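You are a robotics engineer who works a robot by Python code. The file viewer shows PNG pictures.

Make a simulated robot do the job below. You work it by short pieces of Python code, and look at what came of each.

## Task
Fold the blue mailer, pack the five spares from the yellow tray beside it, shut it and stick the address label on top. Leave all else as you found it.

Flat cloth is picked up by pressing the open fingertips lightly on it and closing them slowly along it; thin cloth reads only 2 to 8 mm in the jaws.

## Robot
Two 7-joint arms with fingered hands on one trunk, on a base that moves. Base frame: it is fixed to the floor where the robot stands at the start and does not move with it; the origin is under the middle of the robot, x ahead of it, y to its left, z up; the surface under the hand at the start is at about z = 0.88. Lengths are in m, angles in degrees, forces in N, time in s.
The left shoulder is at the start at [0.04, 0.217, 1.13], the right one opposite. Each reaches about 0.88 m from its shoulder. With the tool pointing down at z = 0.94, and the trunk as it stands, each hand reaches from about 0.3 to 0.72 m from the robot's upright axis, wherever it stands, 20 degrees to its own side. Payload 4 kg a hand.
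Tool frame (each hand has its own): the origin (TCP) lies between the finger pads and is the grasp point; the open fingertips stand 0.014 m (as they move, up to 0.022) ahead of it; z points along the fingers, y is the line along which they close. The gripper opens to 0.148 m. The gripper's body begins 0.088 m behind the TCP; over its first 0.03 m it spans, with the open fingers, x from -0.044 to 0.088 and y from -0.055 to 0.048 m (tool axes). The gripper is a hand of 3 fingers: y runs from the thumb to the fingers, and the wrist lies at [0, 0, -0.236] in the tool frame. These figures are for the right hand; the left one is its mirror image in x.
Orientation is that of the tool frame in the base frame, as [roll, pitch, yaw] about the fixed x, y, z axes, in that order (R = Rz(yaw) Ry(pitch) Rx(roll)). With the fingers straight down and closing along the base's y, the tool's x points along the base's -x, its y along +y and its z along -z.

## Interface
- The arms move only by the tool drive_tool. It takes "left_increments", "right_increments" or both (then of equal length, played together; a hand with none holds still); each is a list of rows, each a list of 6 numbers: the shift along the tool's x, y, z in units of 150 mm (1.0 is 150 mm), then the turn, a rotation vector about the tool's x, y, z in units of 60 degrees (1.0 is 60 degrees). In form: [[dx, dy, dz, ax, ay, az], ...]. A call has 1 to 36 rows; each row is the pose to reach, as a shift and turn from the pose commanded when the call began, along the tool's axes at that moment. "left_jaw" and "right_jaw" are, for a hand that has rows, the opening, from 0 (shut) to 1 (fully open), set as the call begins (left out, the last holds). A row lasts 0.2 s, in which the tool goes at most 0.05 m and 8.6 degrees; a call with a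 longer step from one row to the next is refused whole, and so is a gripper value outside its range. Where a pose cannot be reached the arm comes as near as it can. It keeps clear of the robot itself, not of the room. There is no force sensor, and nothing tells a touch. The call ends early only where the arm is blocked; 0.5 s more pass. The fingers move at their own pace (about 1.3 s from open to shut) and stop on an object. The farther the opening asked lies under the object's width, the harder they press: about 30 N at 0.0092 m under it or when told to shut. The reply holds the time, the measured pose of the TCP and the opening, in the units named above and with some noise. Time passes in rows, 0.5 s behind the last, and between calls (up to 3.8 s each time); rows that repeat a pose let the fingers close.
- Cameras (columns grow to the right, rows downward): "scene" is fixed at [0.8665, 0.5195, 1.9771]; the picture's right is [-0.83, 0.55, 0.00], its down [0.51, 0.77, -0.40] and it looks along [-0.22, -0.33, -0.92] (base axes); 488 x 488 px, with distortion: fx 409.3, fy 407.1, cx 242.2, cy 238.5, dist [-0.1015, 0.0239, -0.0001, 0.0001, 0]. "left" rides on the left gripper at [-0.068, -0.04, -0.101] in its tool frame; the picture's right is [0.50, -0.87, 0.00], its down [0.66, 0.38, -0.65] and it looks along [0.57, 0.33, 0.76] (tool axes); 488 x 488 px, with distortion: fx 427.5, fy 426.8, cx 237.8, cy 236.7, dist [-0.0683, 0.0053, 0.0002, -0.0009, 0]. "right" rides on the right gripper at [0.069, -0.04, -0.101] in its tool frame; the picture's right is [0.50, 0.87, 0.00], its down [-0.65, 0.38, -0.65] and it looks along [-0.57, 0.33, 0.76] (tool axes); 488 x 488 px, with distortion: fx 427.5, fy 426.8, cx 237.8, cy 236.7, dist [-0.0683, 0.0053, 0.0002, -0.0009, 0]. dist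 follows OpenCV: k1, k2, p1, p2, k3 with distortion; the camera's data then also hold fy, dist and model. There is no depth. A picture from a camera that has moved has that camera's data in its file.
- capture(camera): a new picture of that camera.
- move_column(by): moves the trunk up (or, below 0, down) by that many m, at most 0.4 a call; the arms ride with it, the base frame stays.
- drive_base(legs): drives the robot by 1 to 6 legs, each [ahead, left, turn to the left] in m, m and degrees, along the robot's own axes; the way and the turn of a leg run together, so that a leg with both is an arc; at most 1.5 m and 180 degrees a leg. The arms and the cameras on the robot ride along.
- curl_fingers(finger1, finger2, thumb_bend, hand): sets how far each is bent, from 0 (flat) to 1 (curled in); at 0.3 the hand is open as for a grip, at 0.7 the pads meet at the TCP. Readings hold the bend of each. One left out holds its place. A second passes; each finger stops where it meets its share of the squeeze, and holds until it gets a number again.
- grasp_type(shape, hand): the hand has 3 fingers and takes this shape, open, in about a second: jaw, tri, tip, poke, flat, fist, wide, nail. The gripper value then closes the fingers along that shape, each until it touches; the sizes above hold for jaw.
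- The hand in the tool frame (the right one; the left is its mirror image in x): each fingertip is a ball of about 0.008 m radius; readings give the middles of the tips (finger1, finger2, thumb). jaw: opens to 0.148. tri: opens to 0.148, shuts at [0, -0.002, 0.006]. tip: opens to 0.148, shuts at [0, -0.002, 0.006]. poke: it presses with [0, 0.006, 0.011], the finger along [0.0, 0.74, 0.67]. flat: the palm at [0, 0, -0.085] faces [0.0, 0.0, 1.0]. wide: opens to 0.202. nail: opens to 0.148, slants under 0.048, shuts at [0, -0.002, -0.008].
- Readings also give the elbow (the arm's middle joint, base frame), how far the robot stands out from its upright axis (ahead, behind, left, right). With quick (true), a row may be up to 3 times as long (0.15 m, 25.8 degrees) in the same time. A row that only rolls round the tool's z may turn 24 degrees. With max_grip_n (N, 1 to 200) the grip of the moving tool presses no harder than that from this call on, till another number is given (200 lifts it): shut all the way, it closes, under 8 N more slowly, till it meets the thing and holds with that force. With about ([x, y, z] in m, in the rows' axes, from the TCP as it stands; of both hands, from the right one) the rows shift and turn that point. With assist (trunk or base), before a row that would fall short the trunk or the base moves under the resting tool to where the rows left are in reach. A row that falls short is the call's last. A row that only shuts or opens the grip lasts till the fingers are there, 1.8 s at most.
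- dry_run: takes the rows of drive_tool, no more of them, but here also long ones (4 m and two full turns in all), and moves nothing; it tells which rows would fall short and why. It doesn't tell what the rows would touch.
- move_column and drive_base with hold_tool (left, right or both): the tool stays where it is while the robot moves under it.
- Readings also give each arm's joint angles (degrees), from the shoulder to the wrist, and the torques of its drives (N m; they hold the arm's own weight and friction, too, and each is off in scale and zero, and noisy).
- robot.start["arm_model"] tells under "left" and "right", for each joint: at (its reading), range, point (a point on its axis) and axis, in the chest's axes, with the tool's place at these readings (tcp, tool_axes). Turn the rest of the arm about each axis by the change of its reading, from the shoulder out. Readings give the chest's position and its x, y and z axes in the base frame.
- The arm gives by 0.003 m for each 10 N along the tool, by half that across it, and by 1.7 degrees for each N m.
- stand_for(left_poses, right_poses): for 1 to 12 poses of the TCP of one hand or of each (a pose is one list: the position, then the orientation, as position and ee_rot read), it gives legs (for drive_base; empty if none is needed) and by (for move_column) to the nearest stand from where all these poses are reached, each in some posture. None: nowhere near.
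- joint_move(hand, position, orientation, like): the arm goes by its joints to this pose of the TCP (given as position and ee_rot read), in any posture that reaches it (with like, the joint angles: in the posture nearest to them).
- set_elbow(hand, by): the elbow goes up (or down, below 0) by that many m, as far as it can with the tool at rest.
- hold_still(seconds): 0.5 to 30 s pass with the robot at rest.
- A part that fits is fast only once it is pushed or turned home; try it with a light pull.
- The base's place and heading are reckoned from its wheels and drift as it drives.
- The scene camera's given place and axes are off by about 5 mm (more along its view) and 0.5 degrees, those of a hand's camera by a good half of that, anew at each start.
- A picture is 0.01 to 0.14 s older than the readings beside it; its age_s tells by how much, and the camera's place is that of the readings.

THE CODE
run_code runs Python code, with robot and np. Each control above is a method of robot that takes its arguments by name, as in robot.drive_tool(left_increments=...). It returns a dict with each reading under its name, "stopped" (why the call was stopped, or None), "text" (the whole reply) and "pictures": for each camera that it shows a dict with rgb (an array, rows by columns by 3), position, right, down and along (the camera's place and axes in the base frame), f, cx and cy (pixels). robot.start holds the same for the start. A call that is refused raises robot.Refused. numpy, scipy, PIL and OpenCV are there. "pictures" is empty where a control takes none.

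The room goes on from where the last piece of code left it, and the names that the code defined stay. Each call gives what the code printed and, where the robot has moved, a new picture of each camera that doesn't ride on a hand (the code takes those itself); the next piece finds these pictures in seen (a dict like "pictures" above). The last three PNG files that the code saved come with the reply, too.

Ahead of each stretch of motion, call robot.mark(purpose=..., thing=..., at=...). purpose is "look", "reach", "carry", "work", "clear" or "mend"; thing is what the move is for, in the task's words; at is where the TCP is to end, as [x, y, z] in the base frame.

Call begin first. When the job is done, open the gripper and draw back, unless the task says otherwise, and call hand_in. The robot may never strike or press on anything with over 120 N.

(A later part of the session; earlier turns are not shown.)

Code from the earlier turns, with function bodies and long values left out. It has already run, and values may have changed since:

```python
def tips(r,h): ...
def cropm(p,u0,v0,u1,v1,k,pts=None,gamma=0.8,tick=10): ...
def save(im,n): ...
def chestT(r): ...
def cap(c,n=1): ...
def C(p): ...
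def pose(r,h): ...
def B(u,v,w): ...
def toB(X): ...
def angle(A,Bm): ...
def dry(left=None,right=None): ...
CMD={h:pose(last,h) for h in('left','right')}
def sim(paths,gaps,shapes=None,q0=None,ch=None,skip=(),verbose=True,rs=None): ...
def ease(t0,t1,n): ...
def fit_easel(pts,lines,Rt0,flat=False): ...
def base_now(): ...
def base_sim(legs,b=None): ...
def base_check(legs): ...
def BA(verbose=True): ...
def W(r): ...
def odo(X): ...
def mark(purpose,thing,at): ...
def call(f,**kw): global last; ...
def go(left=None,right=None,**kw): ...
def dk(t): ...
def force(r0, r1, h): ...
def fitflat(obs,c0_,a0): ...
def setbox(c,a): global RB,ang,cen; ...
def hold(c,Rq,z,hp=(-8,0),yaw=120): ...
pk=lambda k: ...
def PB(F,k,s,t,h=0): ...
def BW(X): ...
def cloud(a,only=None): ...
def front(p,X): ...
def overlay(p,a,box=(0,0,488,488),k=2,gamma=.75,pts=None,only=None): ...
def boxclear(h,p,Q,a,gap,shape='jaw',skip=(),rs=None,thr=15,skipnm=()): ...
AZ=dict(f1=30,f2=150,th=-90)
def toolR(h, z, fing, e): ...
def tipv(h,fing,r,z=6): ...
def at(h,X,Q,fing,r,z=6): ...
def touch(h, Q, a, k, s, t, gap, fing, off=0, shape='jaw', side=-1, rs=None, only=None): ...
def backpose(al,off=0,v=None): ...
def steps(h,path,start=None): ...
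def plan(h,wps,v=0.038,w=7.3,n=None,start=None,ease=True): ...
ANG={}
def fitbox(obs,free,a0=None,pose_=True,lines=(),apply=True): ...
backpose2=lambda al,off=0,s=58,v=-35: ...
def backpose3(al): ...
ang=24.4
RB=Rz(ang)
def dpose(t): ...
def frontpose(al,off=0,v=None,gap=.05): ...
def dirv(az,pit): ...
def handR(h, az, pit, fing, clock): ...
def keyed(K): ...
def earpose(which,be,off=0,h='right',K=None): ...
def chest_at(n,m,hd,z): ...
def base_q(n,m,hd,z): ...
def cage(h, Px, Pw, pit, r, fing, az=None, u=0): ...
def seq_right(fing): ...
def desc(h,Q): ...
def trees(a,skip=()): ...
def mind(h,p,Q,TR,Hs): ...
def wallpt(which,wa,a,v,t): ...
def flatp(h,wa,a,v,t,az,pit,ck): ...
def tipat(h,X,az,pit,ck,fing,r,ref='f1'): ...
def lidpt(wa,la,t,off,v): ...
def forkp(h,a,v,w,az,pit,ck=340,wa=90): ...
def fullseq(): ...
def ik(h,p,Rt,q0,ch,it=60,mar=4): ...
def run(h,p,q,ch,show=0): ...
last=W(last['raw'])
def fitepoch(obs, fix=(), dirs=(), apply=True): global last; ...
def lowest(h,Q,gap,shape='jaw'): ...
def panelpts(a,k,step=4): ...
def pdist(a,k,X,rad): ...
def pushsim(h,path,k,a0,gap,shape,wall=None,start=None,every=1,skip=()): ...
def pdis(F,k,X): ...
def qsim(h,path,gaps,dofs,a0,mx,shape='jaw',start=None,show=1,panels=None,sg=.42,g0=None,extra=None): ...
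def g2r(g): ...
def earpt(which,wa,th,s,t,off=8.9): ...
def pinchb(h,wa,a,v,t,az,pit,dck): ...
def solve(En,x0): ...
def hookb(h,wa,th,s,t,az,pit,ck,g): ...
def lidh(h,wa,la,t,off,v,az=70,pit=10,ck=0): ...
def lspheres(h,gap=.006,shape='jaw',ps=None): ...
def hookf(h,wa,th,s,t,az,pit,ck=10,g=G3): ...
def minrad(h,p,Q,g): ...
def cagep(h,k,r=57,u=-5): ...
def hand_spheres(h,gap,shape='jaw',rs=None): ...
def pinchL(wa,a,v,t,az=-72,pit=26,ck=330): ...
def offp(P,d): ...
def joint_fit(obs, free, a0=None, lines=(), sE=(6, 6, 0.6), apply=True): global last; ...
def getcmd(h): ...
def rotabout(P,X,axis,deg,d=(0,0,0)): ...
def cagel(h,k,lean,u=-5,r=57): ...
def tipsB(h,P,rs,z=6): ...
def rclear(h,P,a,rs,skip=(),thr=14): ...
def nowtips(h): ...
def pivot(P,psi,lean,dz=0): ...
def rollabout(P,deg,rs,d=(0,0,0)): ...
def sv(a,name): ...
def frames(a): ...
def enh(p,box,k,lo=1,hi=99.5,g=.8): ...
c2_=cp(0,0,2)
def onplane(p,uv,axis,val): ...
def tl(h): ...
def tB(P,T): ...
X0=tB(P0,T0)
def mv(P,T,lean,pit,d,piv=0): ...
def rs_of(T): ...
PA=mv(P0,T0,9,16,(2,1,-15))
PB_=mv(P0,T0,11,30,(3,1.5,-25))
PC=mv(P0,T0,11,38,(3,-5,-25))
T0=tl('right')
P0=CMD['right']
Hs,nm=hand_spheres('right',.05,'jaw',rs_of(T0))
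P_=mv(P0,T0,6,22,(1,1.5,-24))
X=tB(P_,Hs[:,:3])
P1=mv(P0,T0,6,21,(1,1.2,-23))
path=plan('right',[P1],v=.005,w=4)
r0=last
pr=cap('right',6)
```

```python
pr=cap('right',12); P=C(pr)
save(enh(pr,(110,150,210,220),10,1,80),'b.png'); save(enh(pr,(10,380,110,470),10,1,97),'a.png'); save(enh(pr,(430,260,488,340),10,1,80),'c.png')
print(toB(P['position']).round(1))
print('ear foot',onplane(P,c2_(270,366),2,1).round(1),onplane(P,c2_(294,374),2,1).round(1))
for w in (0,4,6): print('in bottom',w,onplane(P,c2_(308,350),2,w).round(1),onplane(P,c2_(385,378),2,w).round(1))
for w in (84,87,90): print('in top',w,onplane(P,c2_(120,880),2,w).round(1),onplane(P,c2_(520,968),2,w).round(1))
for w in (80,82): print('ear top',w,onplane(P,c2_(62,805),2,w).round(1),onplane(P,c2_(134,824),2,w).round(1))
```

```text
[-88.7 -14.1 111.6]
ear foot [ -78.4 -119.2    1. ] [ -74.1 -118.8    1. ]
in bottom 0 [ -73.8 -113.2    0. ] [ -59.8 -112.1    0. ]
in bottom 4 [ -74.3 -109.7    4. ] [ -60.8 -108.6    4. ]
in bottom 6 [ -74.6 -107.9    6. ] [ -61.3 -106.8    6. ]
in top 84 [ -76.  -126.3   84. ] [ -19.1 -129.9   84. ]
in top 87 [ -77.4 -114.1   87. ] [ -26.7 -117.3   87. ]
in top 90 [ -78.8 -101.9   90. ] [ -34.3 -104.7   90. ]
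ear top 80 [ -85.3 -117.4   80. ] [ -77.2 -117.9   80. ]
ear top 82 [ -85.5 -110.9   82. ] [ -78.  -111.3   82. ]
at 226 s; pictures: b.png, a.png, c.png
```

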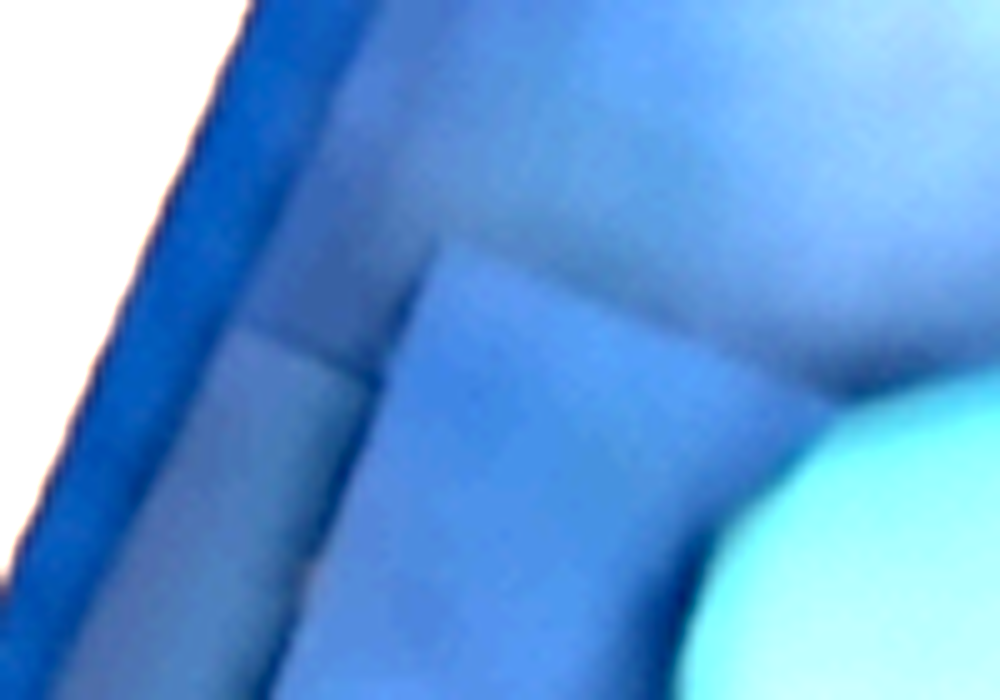

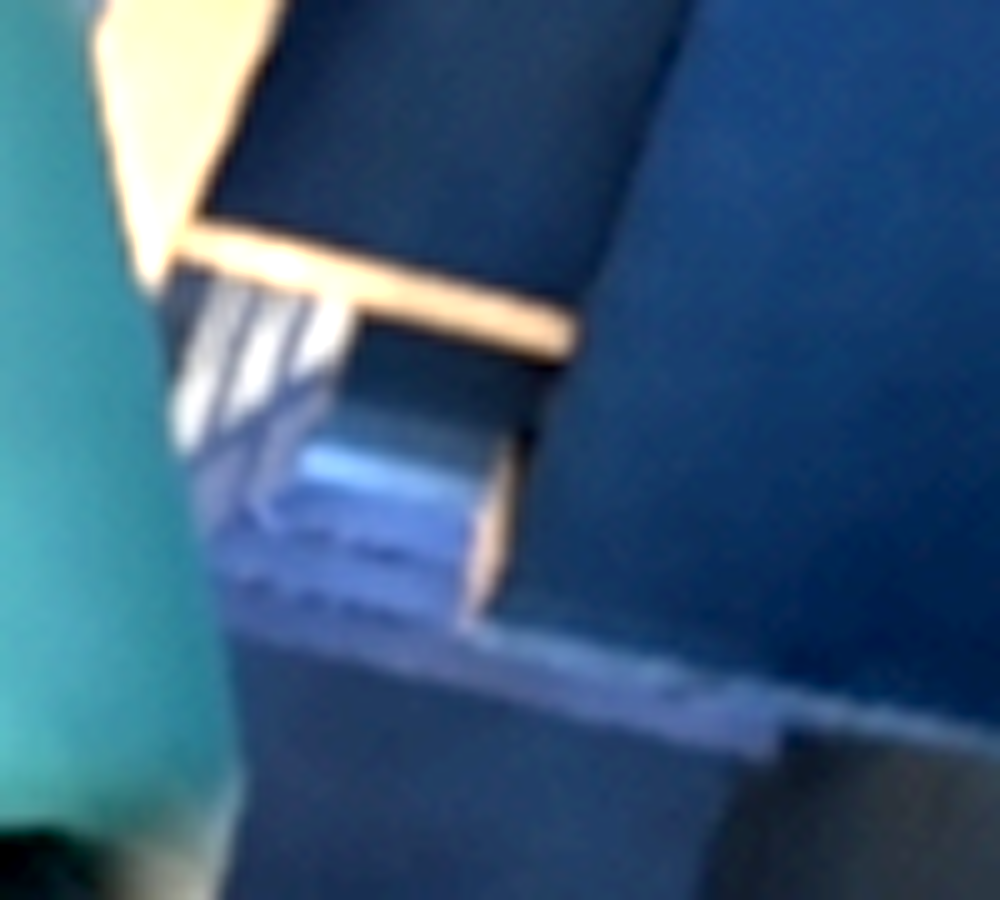

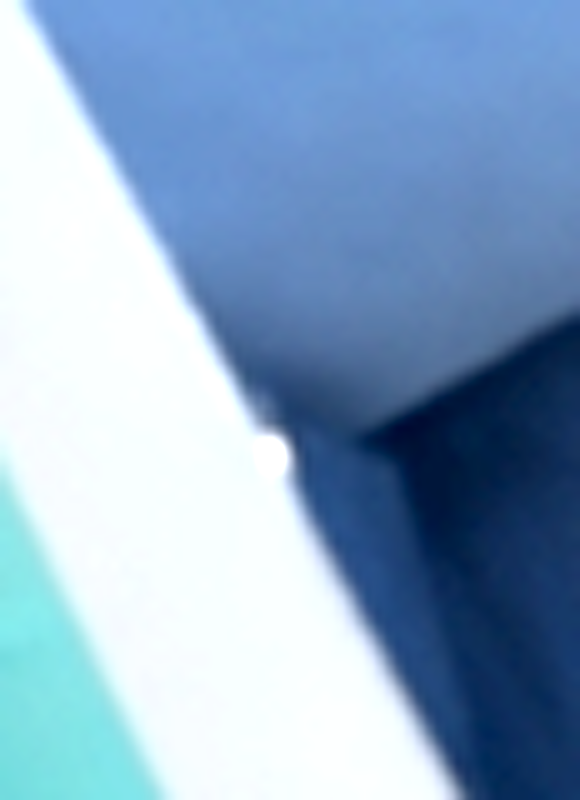

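```python
r0=last
call('curl_fingers',finger2=.66,hand='right')
print(toB(tips(last,'right')).round(1), last['right_bend'], force(r0,last,'right'), toB(pose(last,'left')[0]).round(1), toB(pose(last,'right')[0]).round(1))
print([x for x in last['text'].split('\n') if ':' not in x or 'click' in x])
pr=cap('right',12); P=C(pr)
save(enh(pr,(110,150,210,220),10,1,80),'b.png'); save(enh(pr,(10,380,110,470),10,1,97),'c.png'); save(cropm(pr,0,0,488,488,2,None,.55),'a.png')
```

```text
[[ -54.6 -103.5   26.5]
 [ -31.  -127.9   14.7]
 [ -88.6 -100.1   15. ]] [0.77, 0.55, 0.55] [-2.5 -6.4  4.3] [ 59.9 157.7  49.3] [ -50.5 -100.4   22. ]
[]
at 227 s; pictures: scene, b.png, c.png, a.png
```

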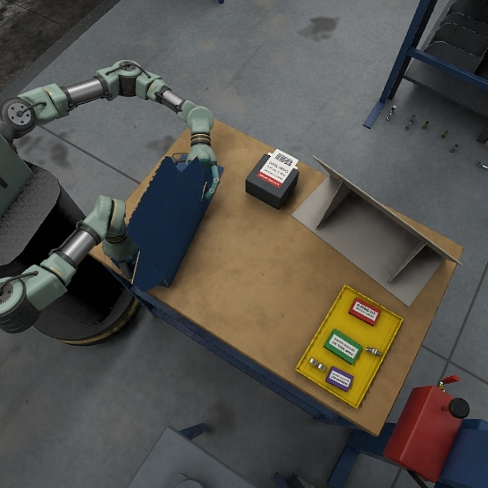

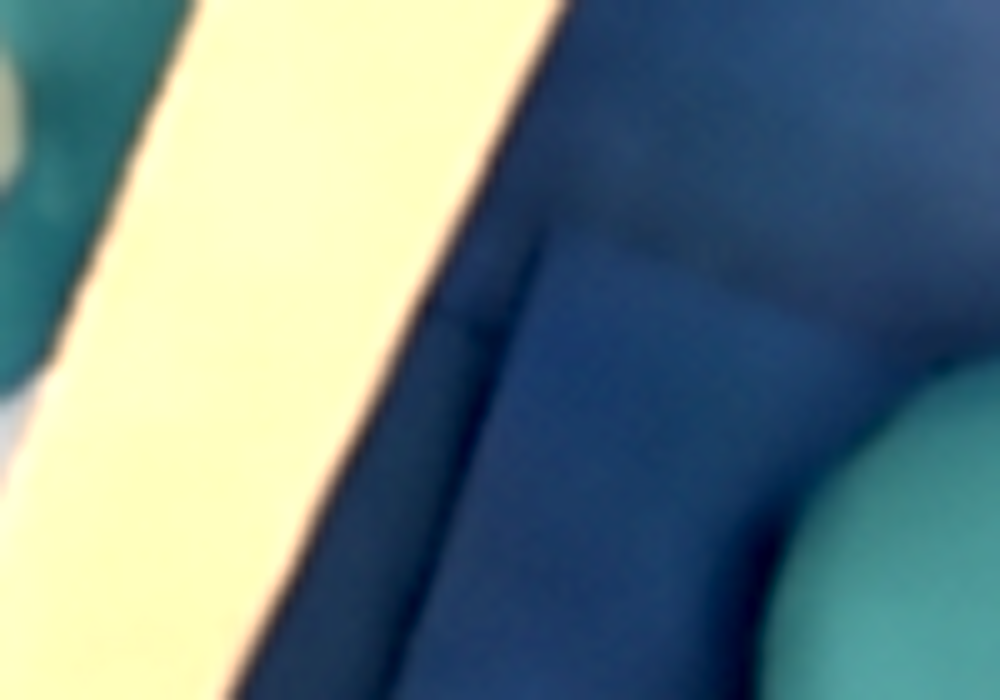

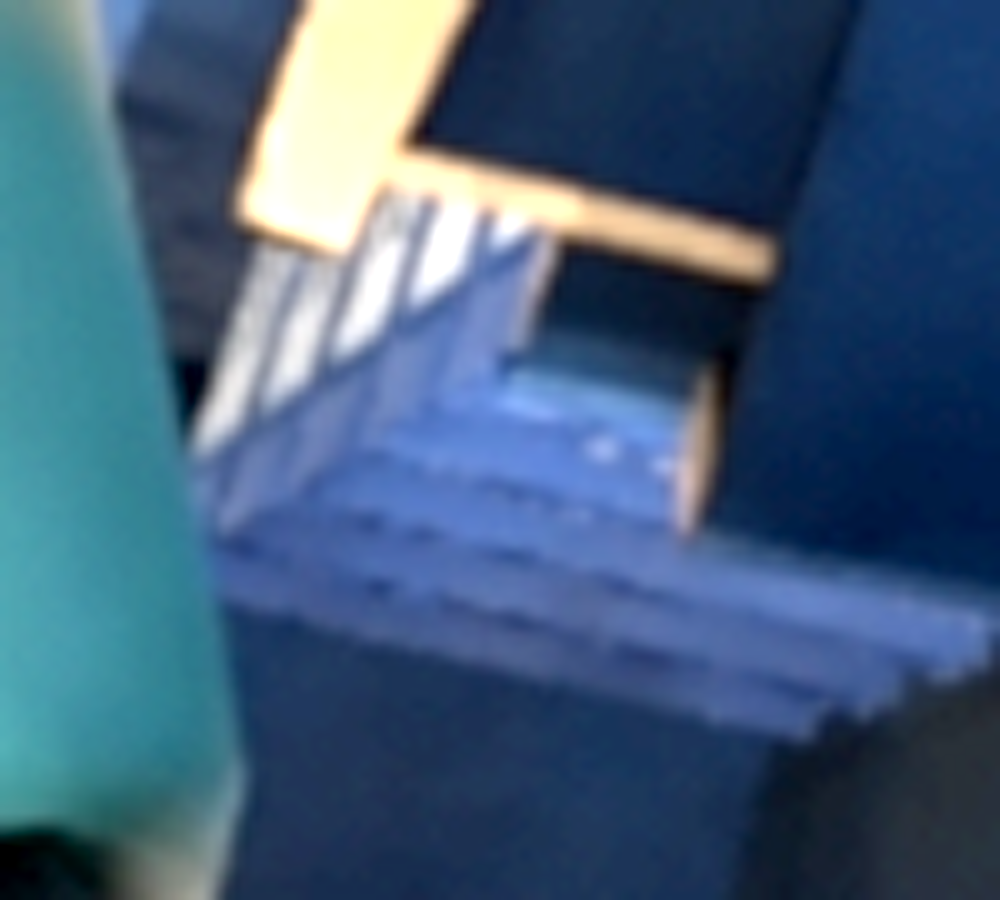

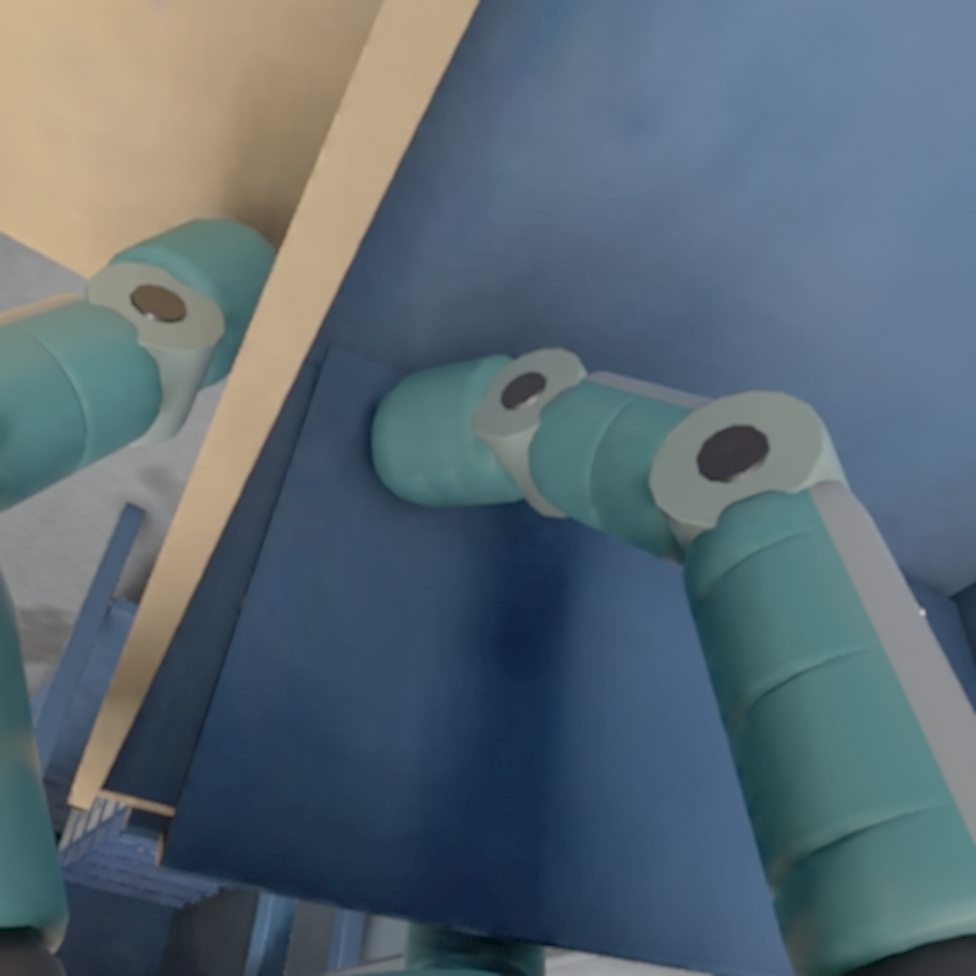

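```python
print(last['right_fingertips'], desc('right',pose(last,'right')[1]), angle(pose(last,'right')[1],CMD['right'][1]))
P2=rotabout(CMD['right'],(-40,-122,86),(1,0,0),-4.5,(0,0,3.5))
path=plan('right',[P2],n=4)+[P2]*2
print(tB(P2,tl('right')).round(1))
mark('work','right inner wall of the blue mailer',P2[0])
r0=last
go(right=path,max_grip_n=60)
def rep(h='right'):
    print(toB(tips(last,h)).round(1).tolist(), last[h+'_bend'], 'F',force(r0,last,h), 'other',toB(pose(last,'left' if h=='right' else 'right')[0]).round(1), [x for x in last['text'].split('\n') if ':' not in x or 'click' in x])
rep()
pr=cap('right',12); P=C(pr)
save(enh(pr,(110,150,210,220),10,1,80),'b.png'); save(enh(pr,(10,398,110,488),10,1,97),'c.png'); save(cropm(pr,0,0,488,488,2,None,.55),'a.png')
```

```text
[[-0.0037, -0.004, -0.004], [-0.0258, 0.0199, 0.0114], [0.0006, -0.0382, 0.0065]] (-86, 82, {'th': 96, 'f1': 216, 'f2': 336}) 0.7030384947350684
[[ -53.9 -108.3   26.5]
 [ -30.  -133.3   16.7]
 [ -87.9 -106.1   14.6]]
right B [ -50.6 -104.7   22.2] err [-0.8  0.9  0.4] ang 0.8 gap 0.0221 q [ 102.   -0. -104.   89.  135. -107.  119.] elbT [ 1.09 -0.39  1.2 ]
[[-55.1, -106.1, 25.3], [-29.8, -128.0, 16.2], [-89.8, -105.1, 16.1]] [0.77, 0.57, 0.53] F [ 1.4  4.5 -4.9] other [ 60.9 157.1  49.5] []
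at 228 s; pictures: scene, b.png, c.png, a.png
```

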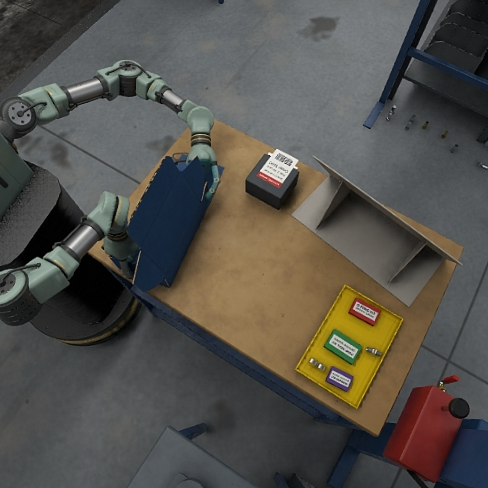

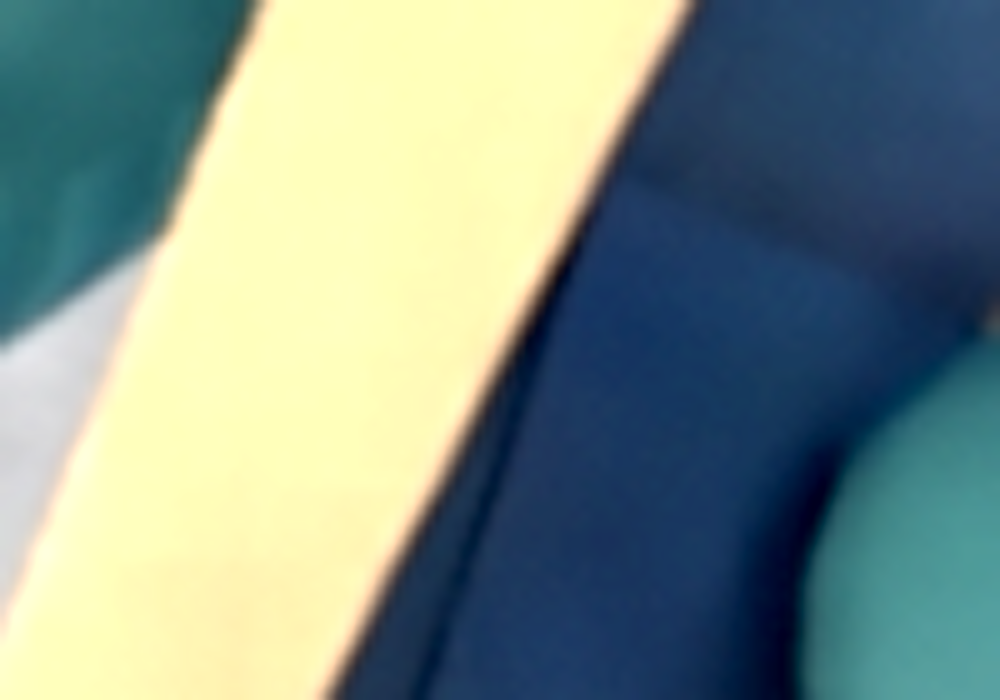

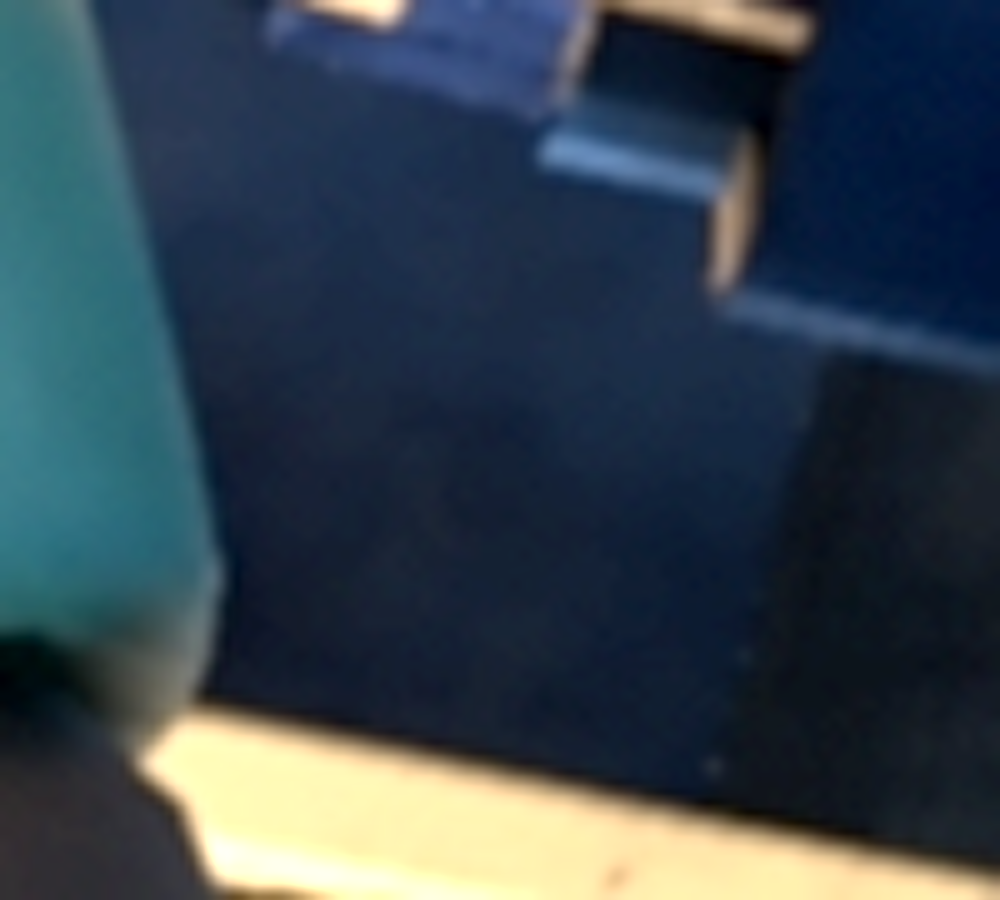

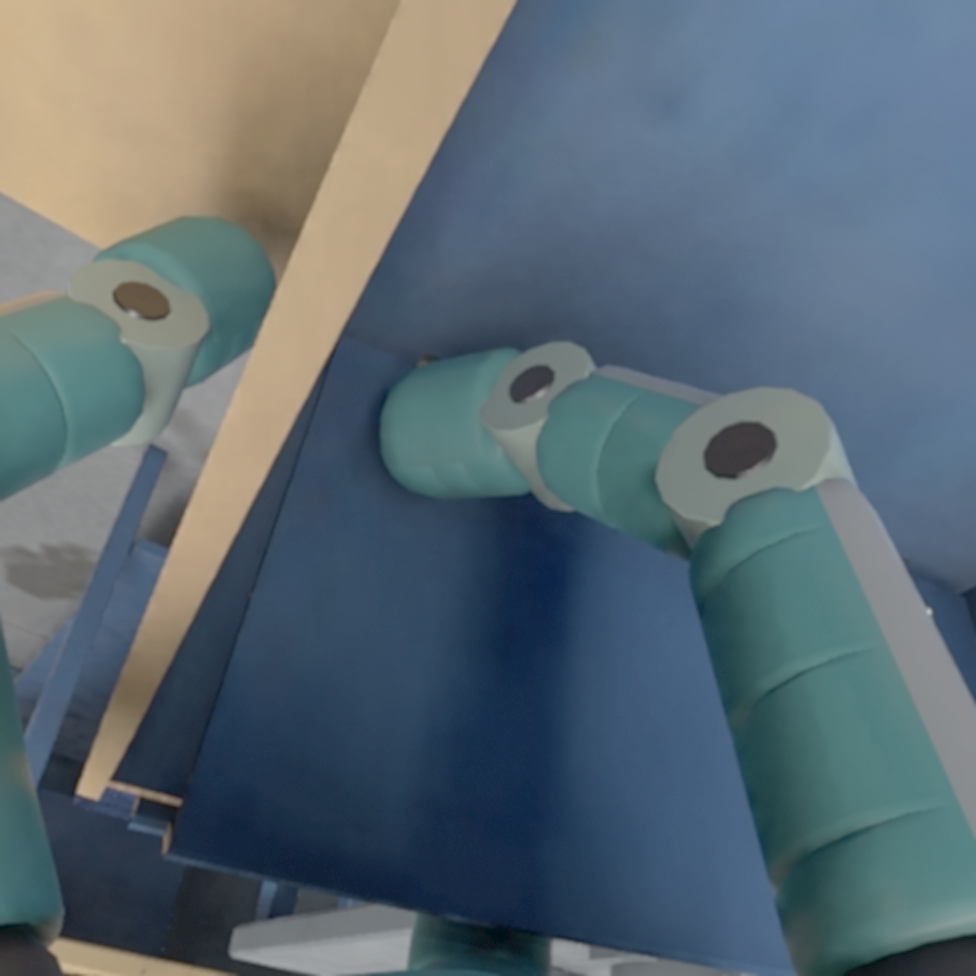

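```python
save(enh(pr,(185,160,245,200),16,1,92),'b.png'); save(enh(pr,(40,380,110,440),14,1,97),'c.png'); save(enh(pr,(438,265,488,325),14,1,75),'a.png')
print(toB(P['position']).round(1))
for w in (0,2,4,6): print('spot',w,onplane(P,c2_(425,358),2,w).round(1),'edge',onplane(P,c2_(345,336),2,w).round(1))
```

```text
[-88.6 -13.1 108.6]
spot 0 [ -54.9 -115.9    0. ] edge [ -69.2 -119.     0. ]
spot 2 [ -55.6 -114.     2. ] edge [ -69.5 -117.     2. ]
spot 4 [ -56.2 -112.1    4. ] edge [ -69.9 -115.1    4. ]
spot 6 [ -56.8 -110.3    6. ] edge [ -70.2 -113.1    6. ]
at 228 s; pictures: b.png, c.png, a.png
```

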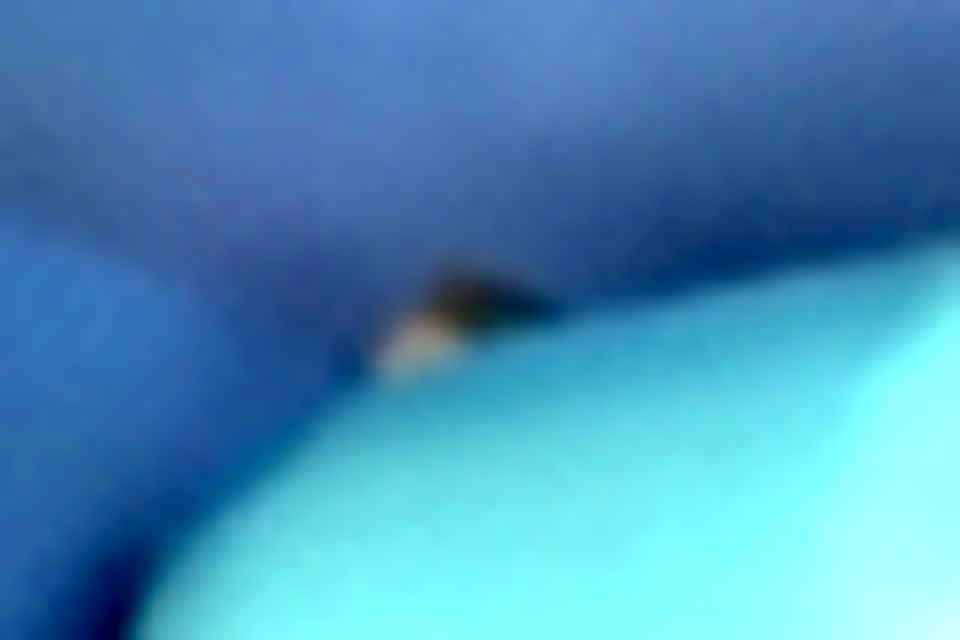

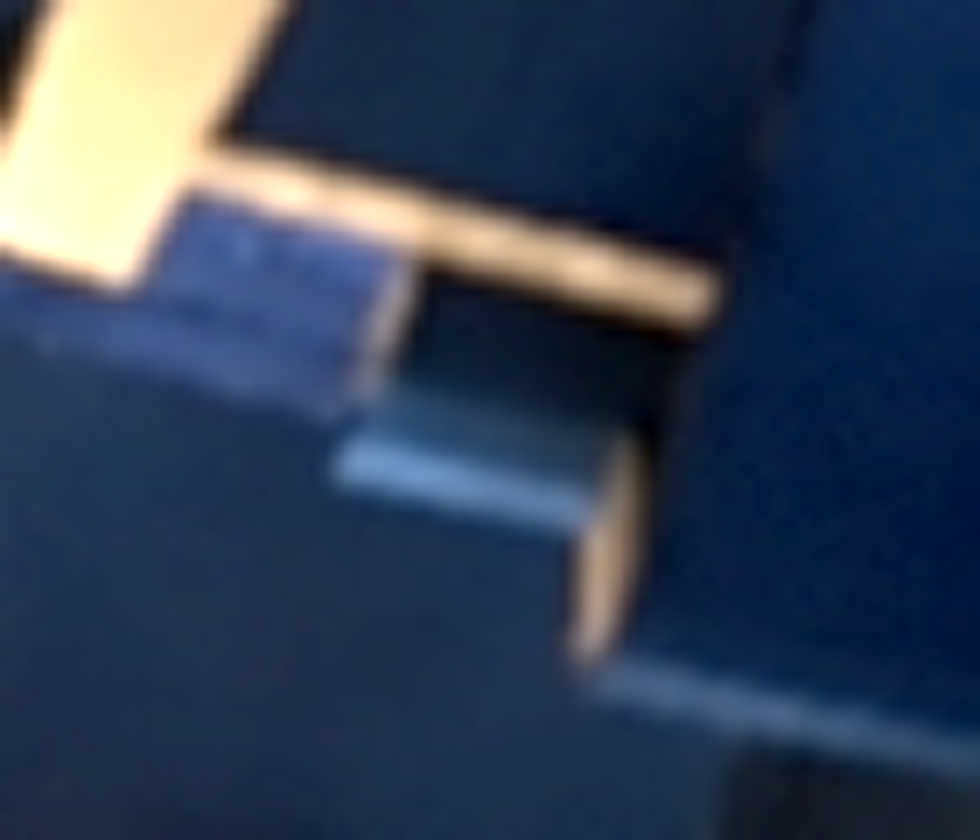

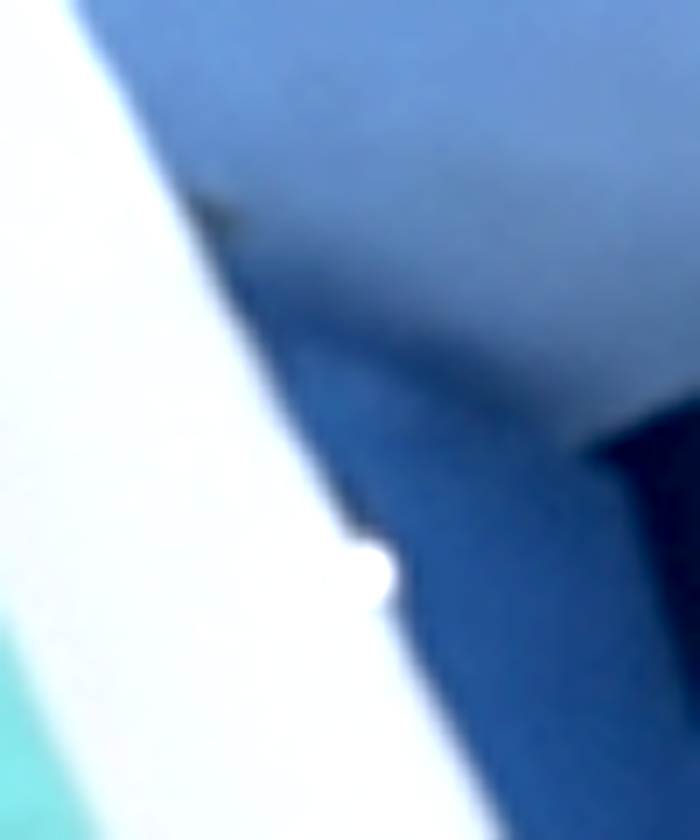

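```python
P3=offp(CMD['right'],RB@np.array([0,-.5,-7.5])/1000)
path=plan('right',[P3],n=3)+[P3]
mark('work','right inner wall of the blue mailer',P3[0])
r0=last
go(right=path); rep()
pr=cap('right',12); P=C(pr)
save(enh(pr,(175,150,245,200),14,1,92),'b.png'); save(enh(pr,(40,388,140,488),9,1,97),'c.png'); save(cropm(pr,0,0,488,488,2,None,.55),'a.png')
```

```text
right B [ -49.1 -106.    20.9] err [0.7 0.  6.6] ang 0.3 gap 0.0219 q [ 102.   -1. -105.   89.  134. -106.  119.] elbT [ 1.09 -0.39  1.19]
[[-53.5, -107.7, 25.5], [-28.2, -129.3, 15.2], [-88.2, -106.6, 14.3]] [0.77, 0.57, 0.53] F [-0.7 -3.7 12.2] other [ 60.4 156.8  49.6] []
at 229 s; pictures: scene, b.png, c.png, a.png
```

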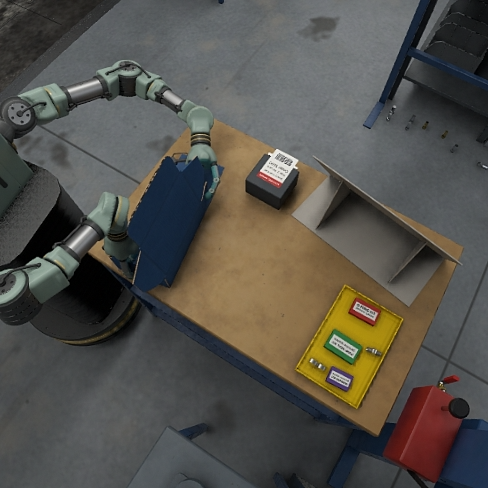

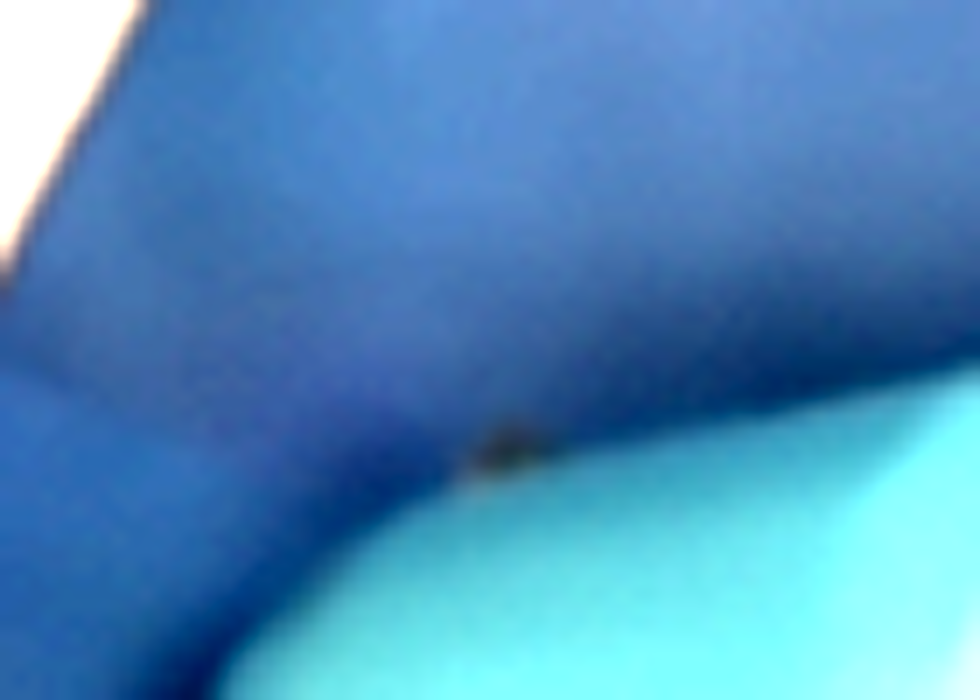

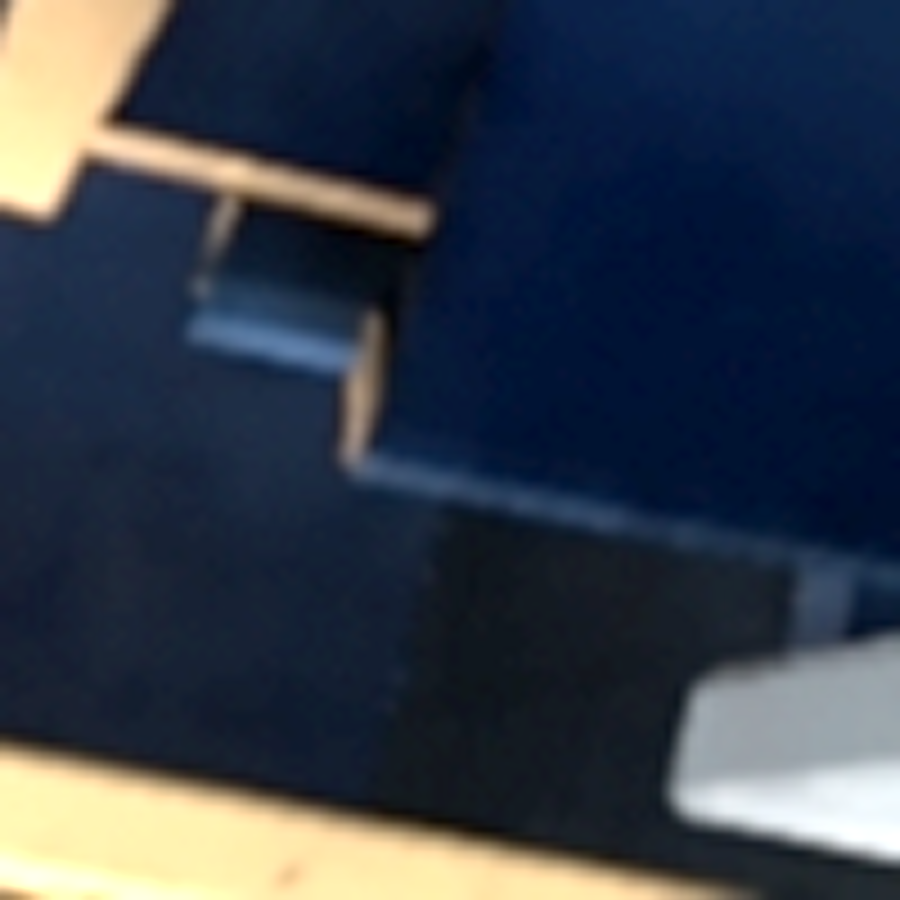

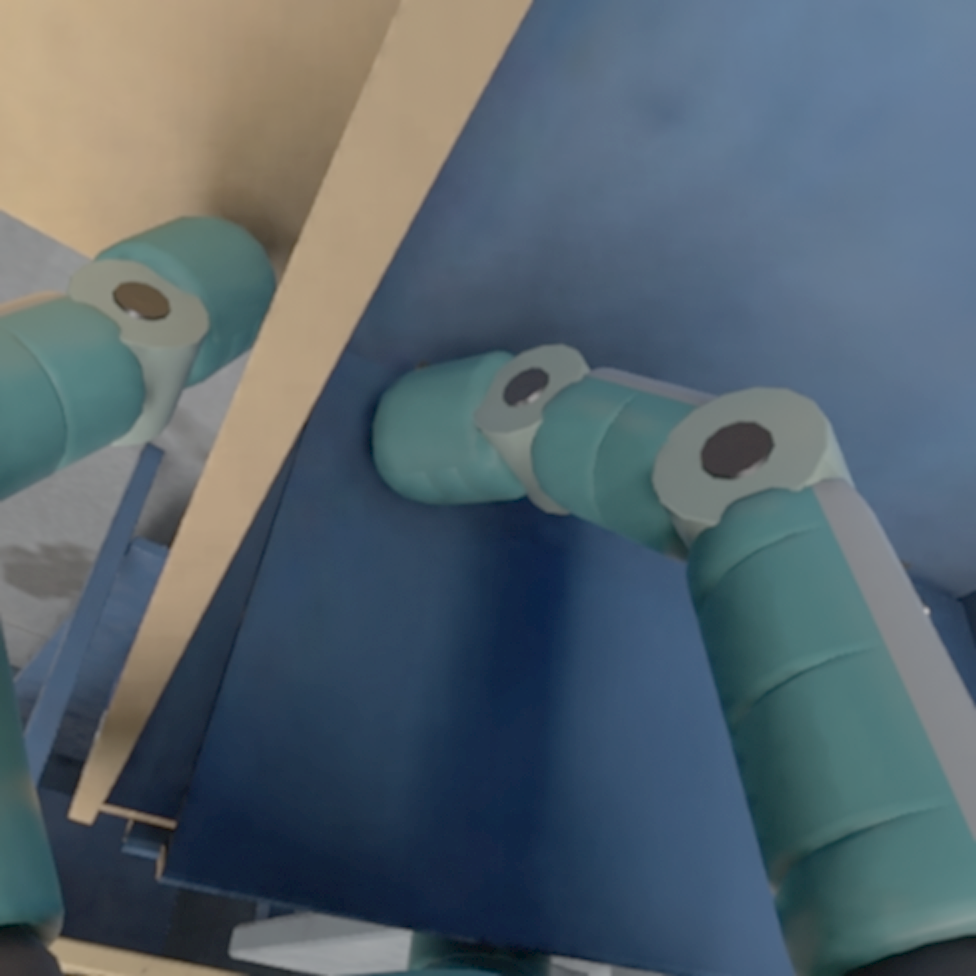

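```python
P4=offp(CMD['right'],RB@np.array([0,0,-12])/1000)
path=plan('right',[P4],n=4)+[P4]
mark('work','right inner wall of the blue mailer',P4[0])
r0=last
go(right=path); rep()
pr=cap('right',12); P=C(pr)
save(enh(pr,(175,150,245,200),14,1,92),'b.png'); save(enh(pr,(40,388,140,488),9,1,97),'c.png'); save(cropm(pr,0,0,488,488,2,None,.55),'a.png')
```

```text
right B [ -49.6 -106.5   13.8] err [ 0.2 -0.5 11.5] ang 1.1 gap 0.0197 q [ 101.   -0. -105.   89.  133. -106.  119.] elbT [ 1.09 -0.39  1.19]
[[-54.6, -108.3, 17.8], [-25.6, -129.3, 7.3], [-87.4, -107.7, 7.8]] [0.77, 0.56, 0.54] F [-0.3 -0.5 11.5] other [ 58.7 157.3  48.9] []
at 230 s; pictures: scene, b.png, c.png, a.png
```

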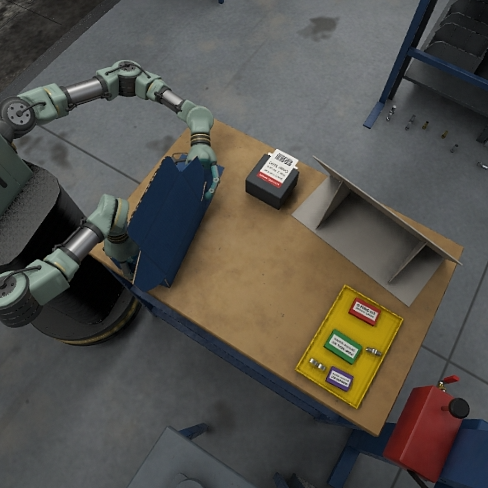

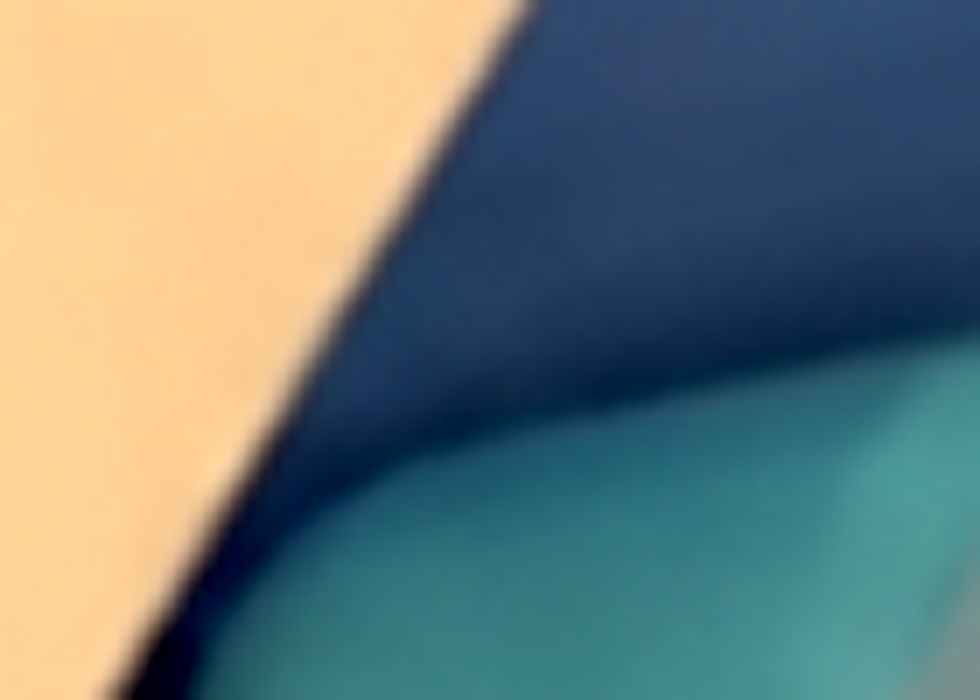

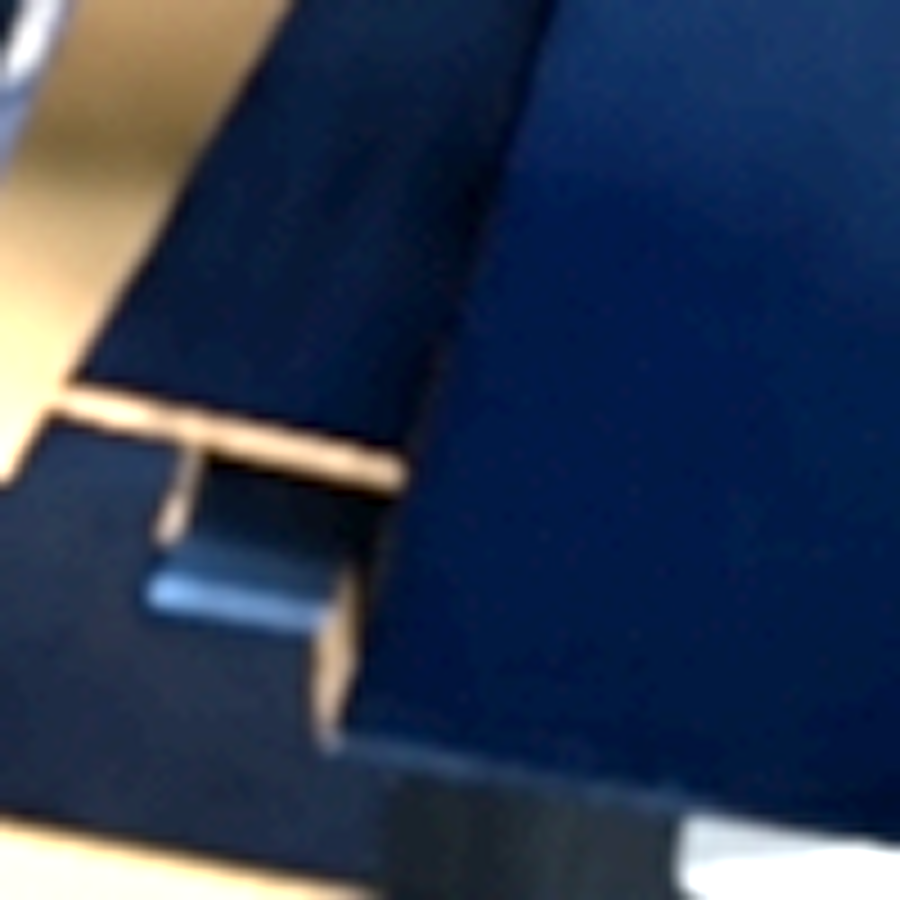

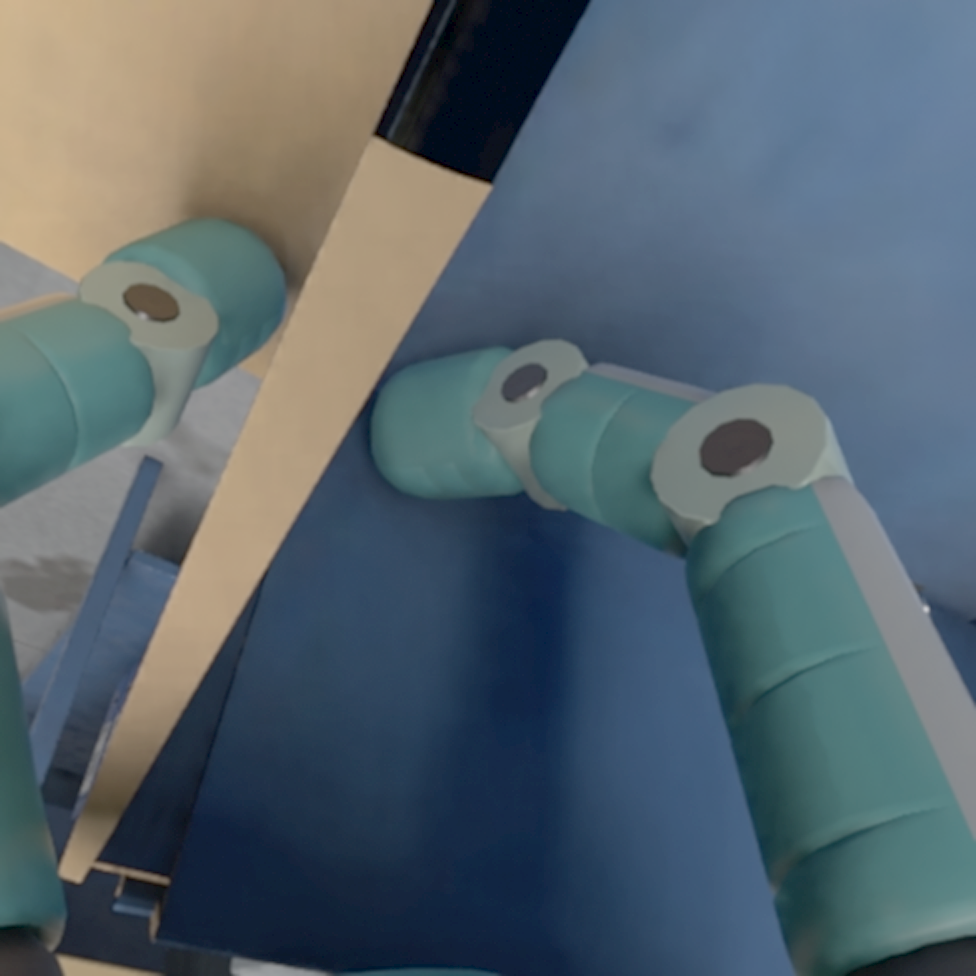

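```python
P5=offp(CMD['right'],RB@np.array([0,0,14])/1000)
mark('work','right inner wall of the blue mailer',P5[0])
go(right=plan('right',[P5],n=3),max_grip_n=20); rep()
p_before=cap('right',6)
r0=last
call('curl_fingers',finger1=.70,finger2=.53,hand='right'); rep()
pr=cap('right',12); P=C(pr)
save(cropm(p_before,0,0,488,488,2,None,.55),'b.png'); save(enh(pr,(40,388,140,488),9,1,97),'c.png'); save(cropm(pr,0,0,488,488,2,None,.55),'a.png')
```

```text
right B [ -50.3 -106.3   16.4] err [-0.5 -0.3  0.1] ang 0.9 gap 0.0215 q [ 102.   -0. -105.   90.  134. -106.  119.] elbT [ 1.09 -0.39  1.19]
[[-55.3, -107.6, 20.0], [-26.8, -130.3, 10.2], [-90.1, -106.6, 10.3]] [0.77, 0.56, 0.52] F [  0.6   2.3 -12.1] other [ 59.9 158.6  48.4] []
[[-51.6, -101.9, 9.9], [-26.9, -131.9, 11.3], [-89.8, -106.3, 10.5]] [0.71, 0.55, 0.52] F [1.3 0.8 3.9] other [ 59.9 157.9  49. ] []
at 233 s; pictures: scene, b.png, c.png, a.png
```

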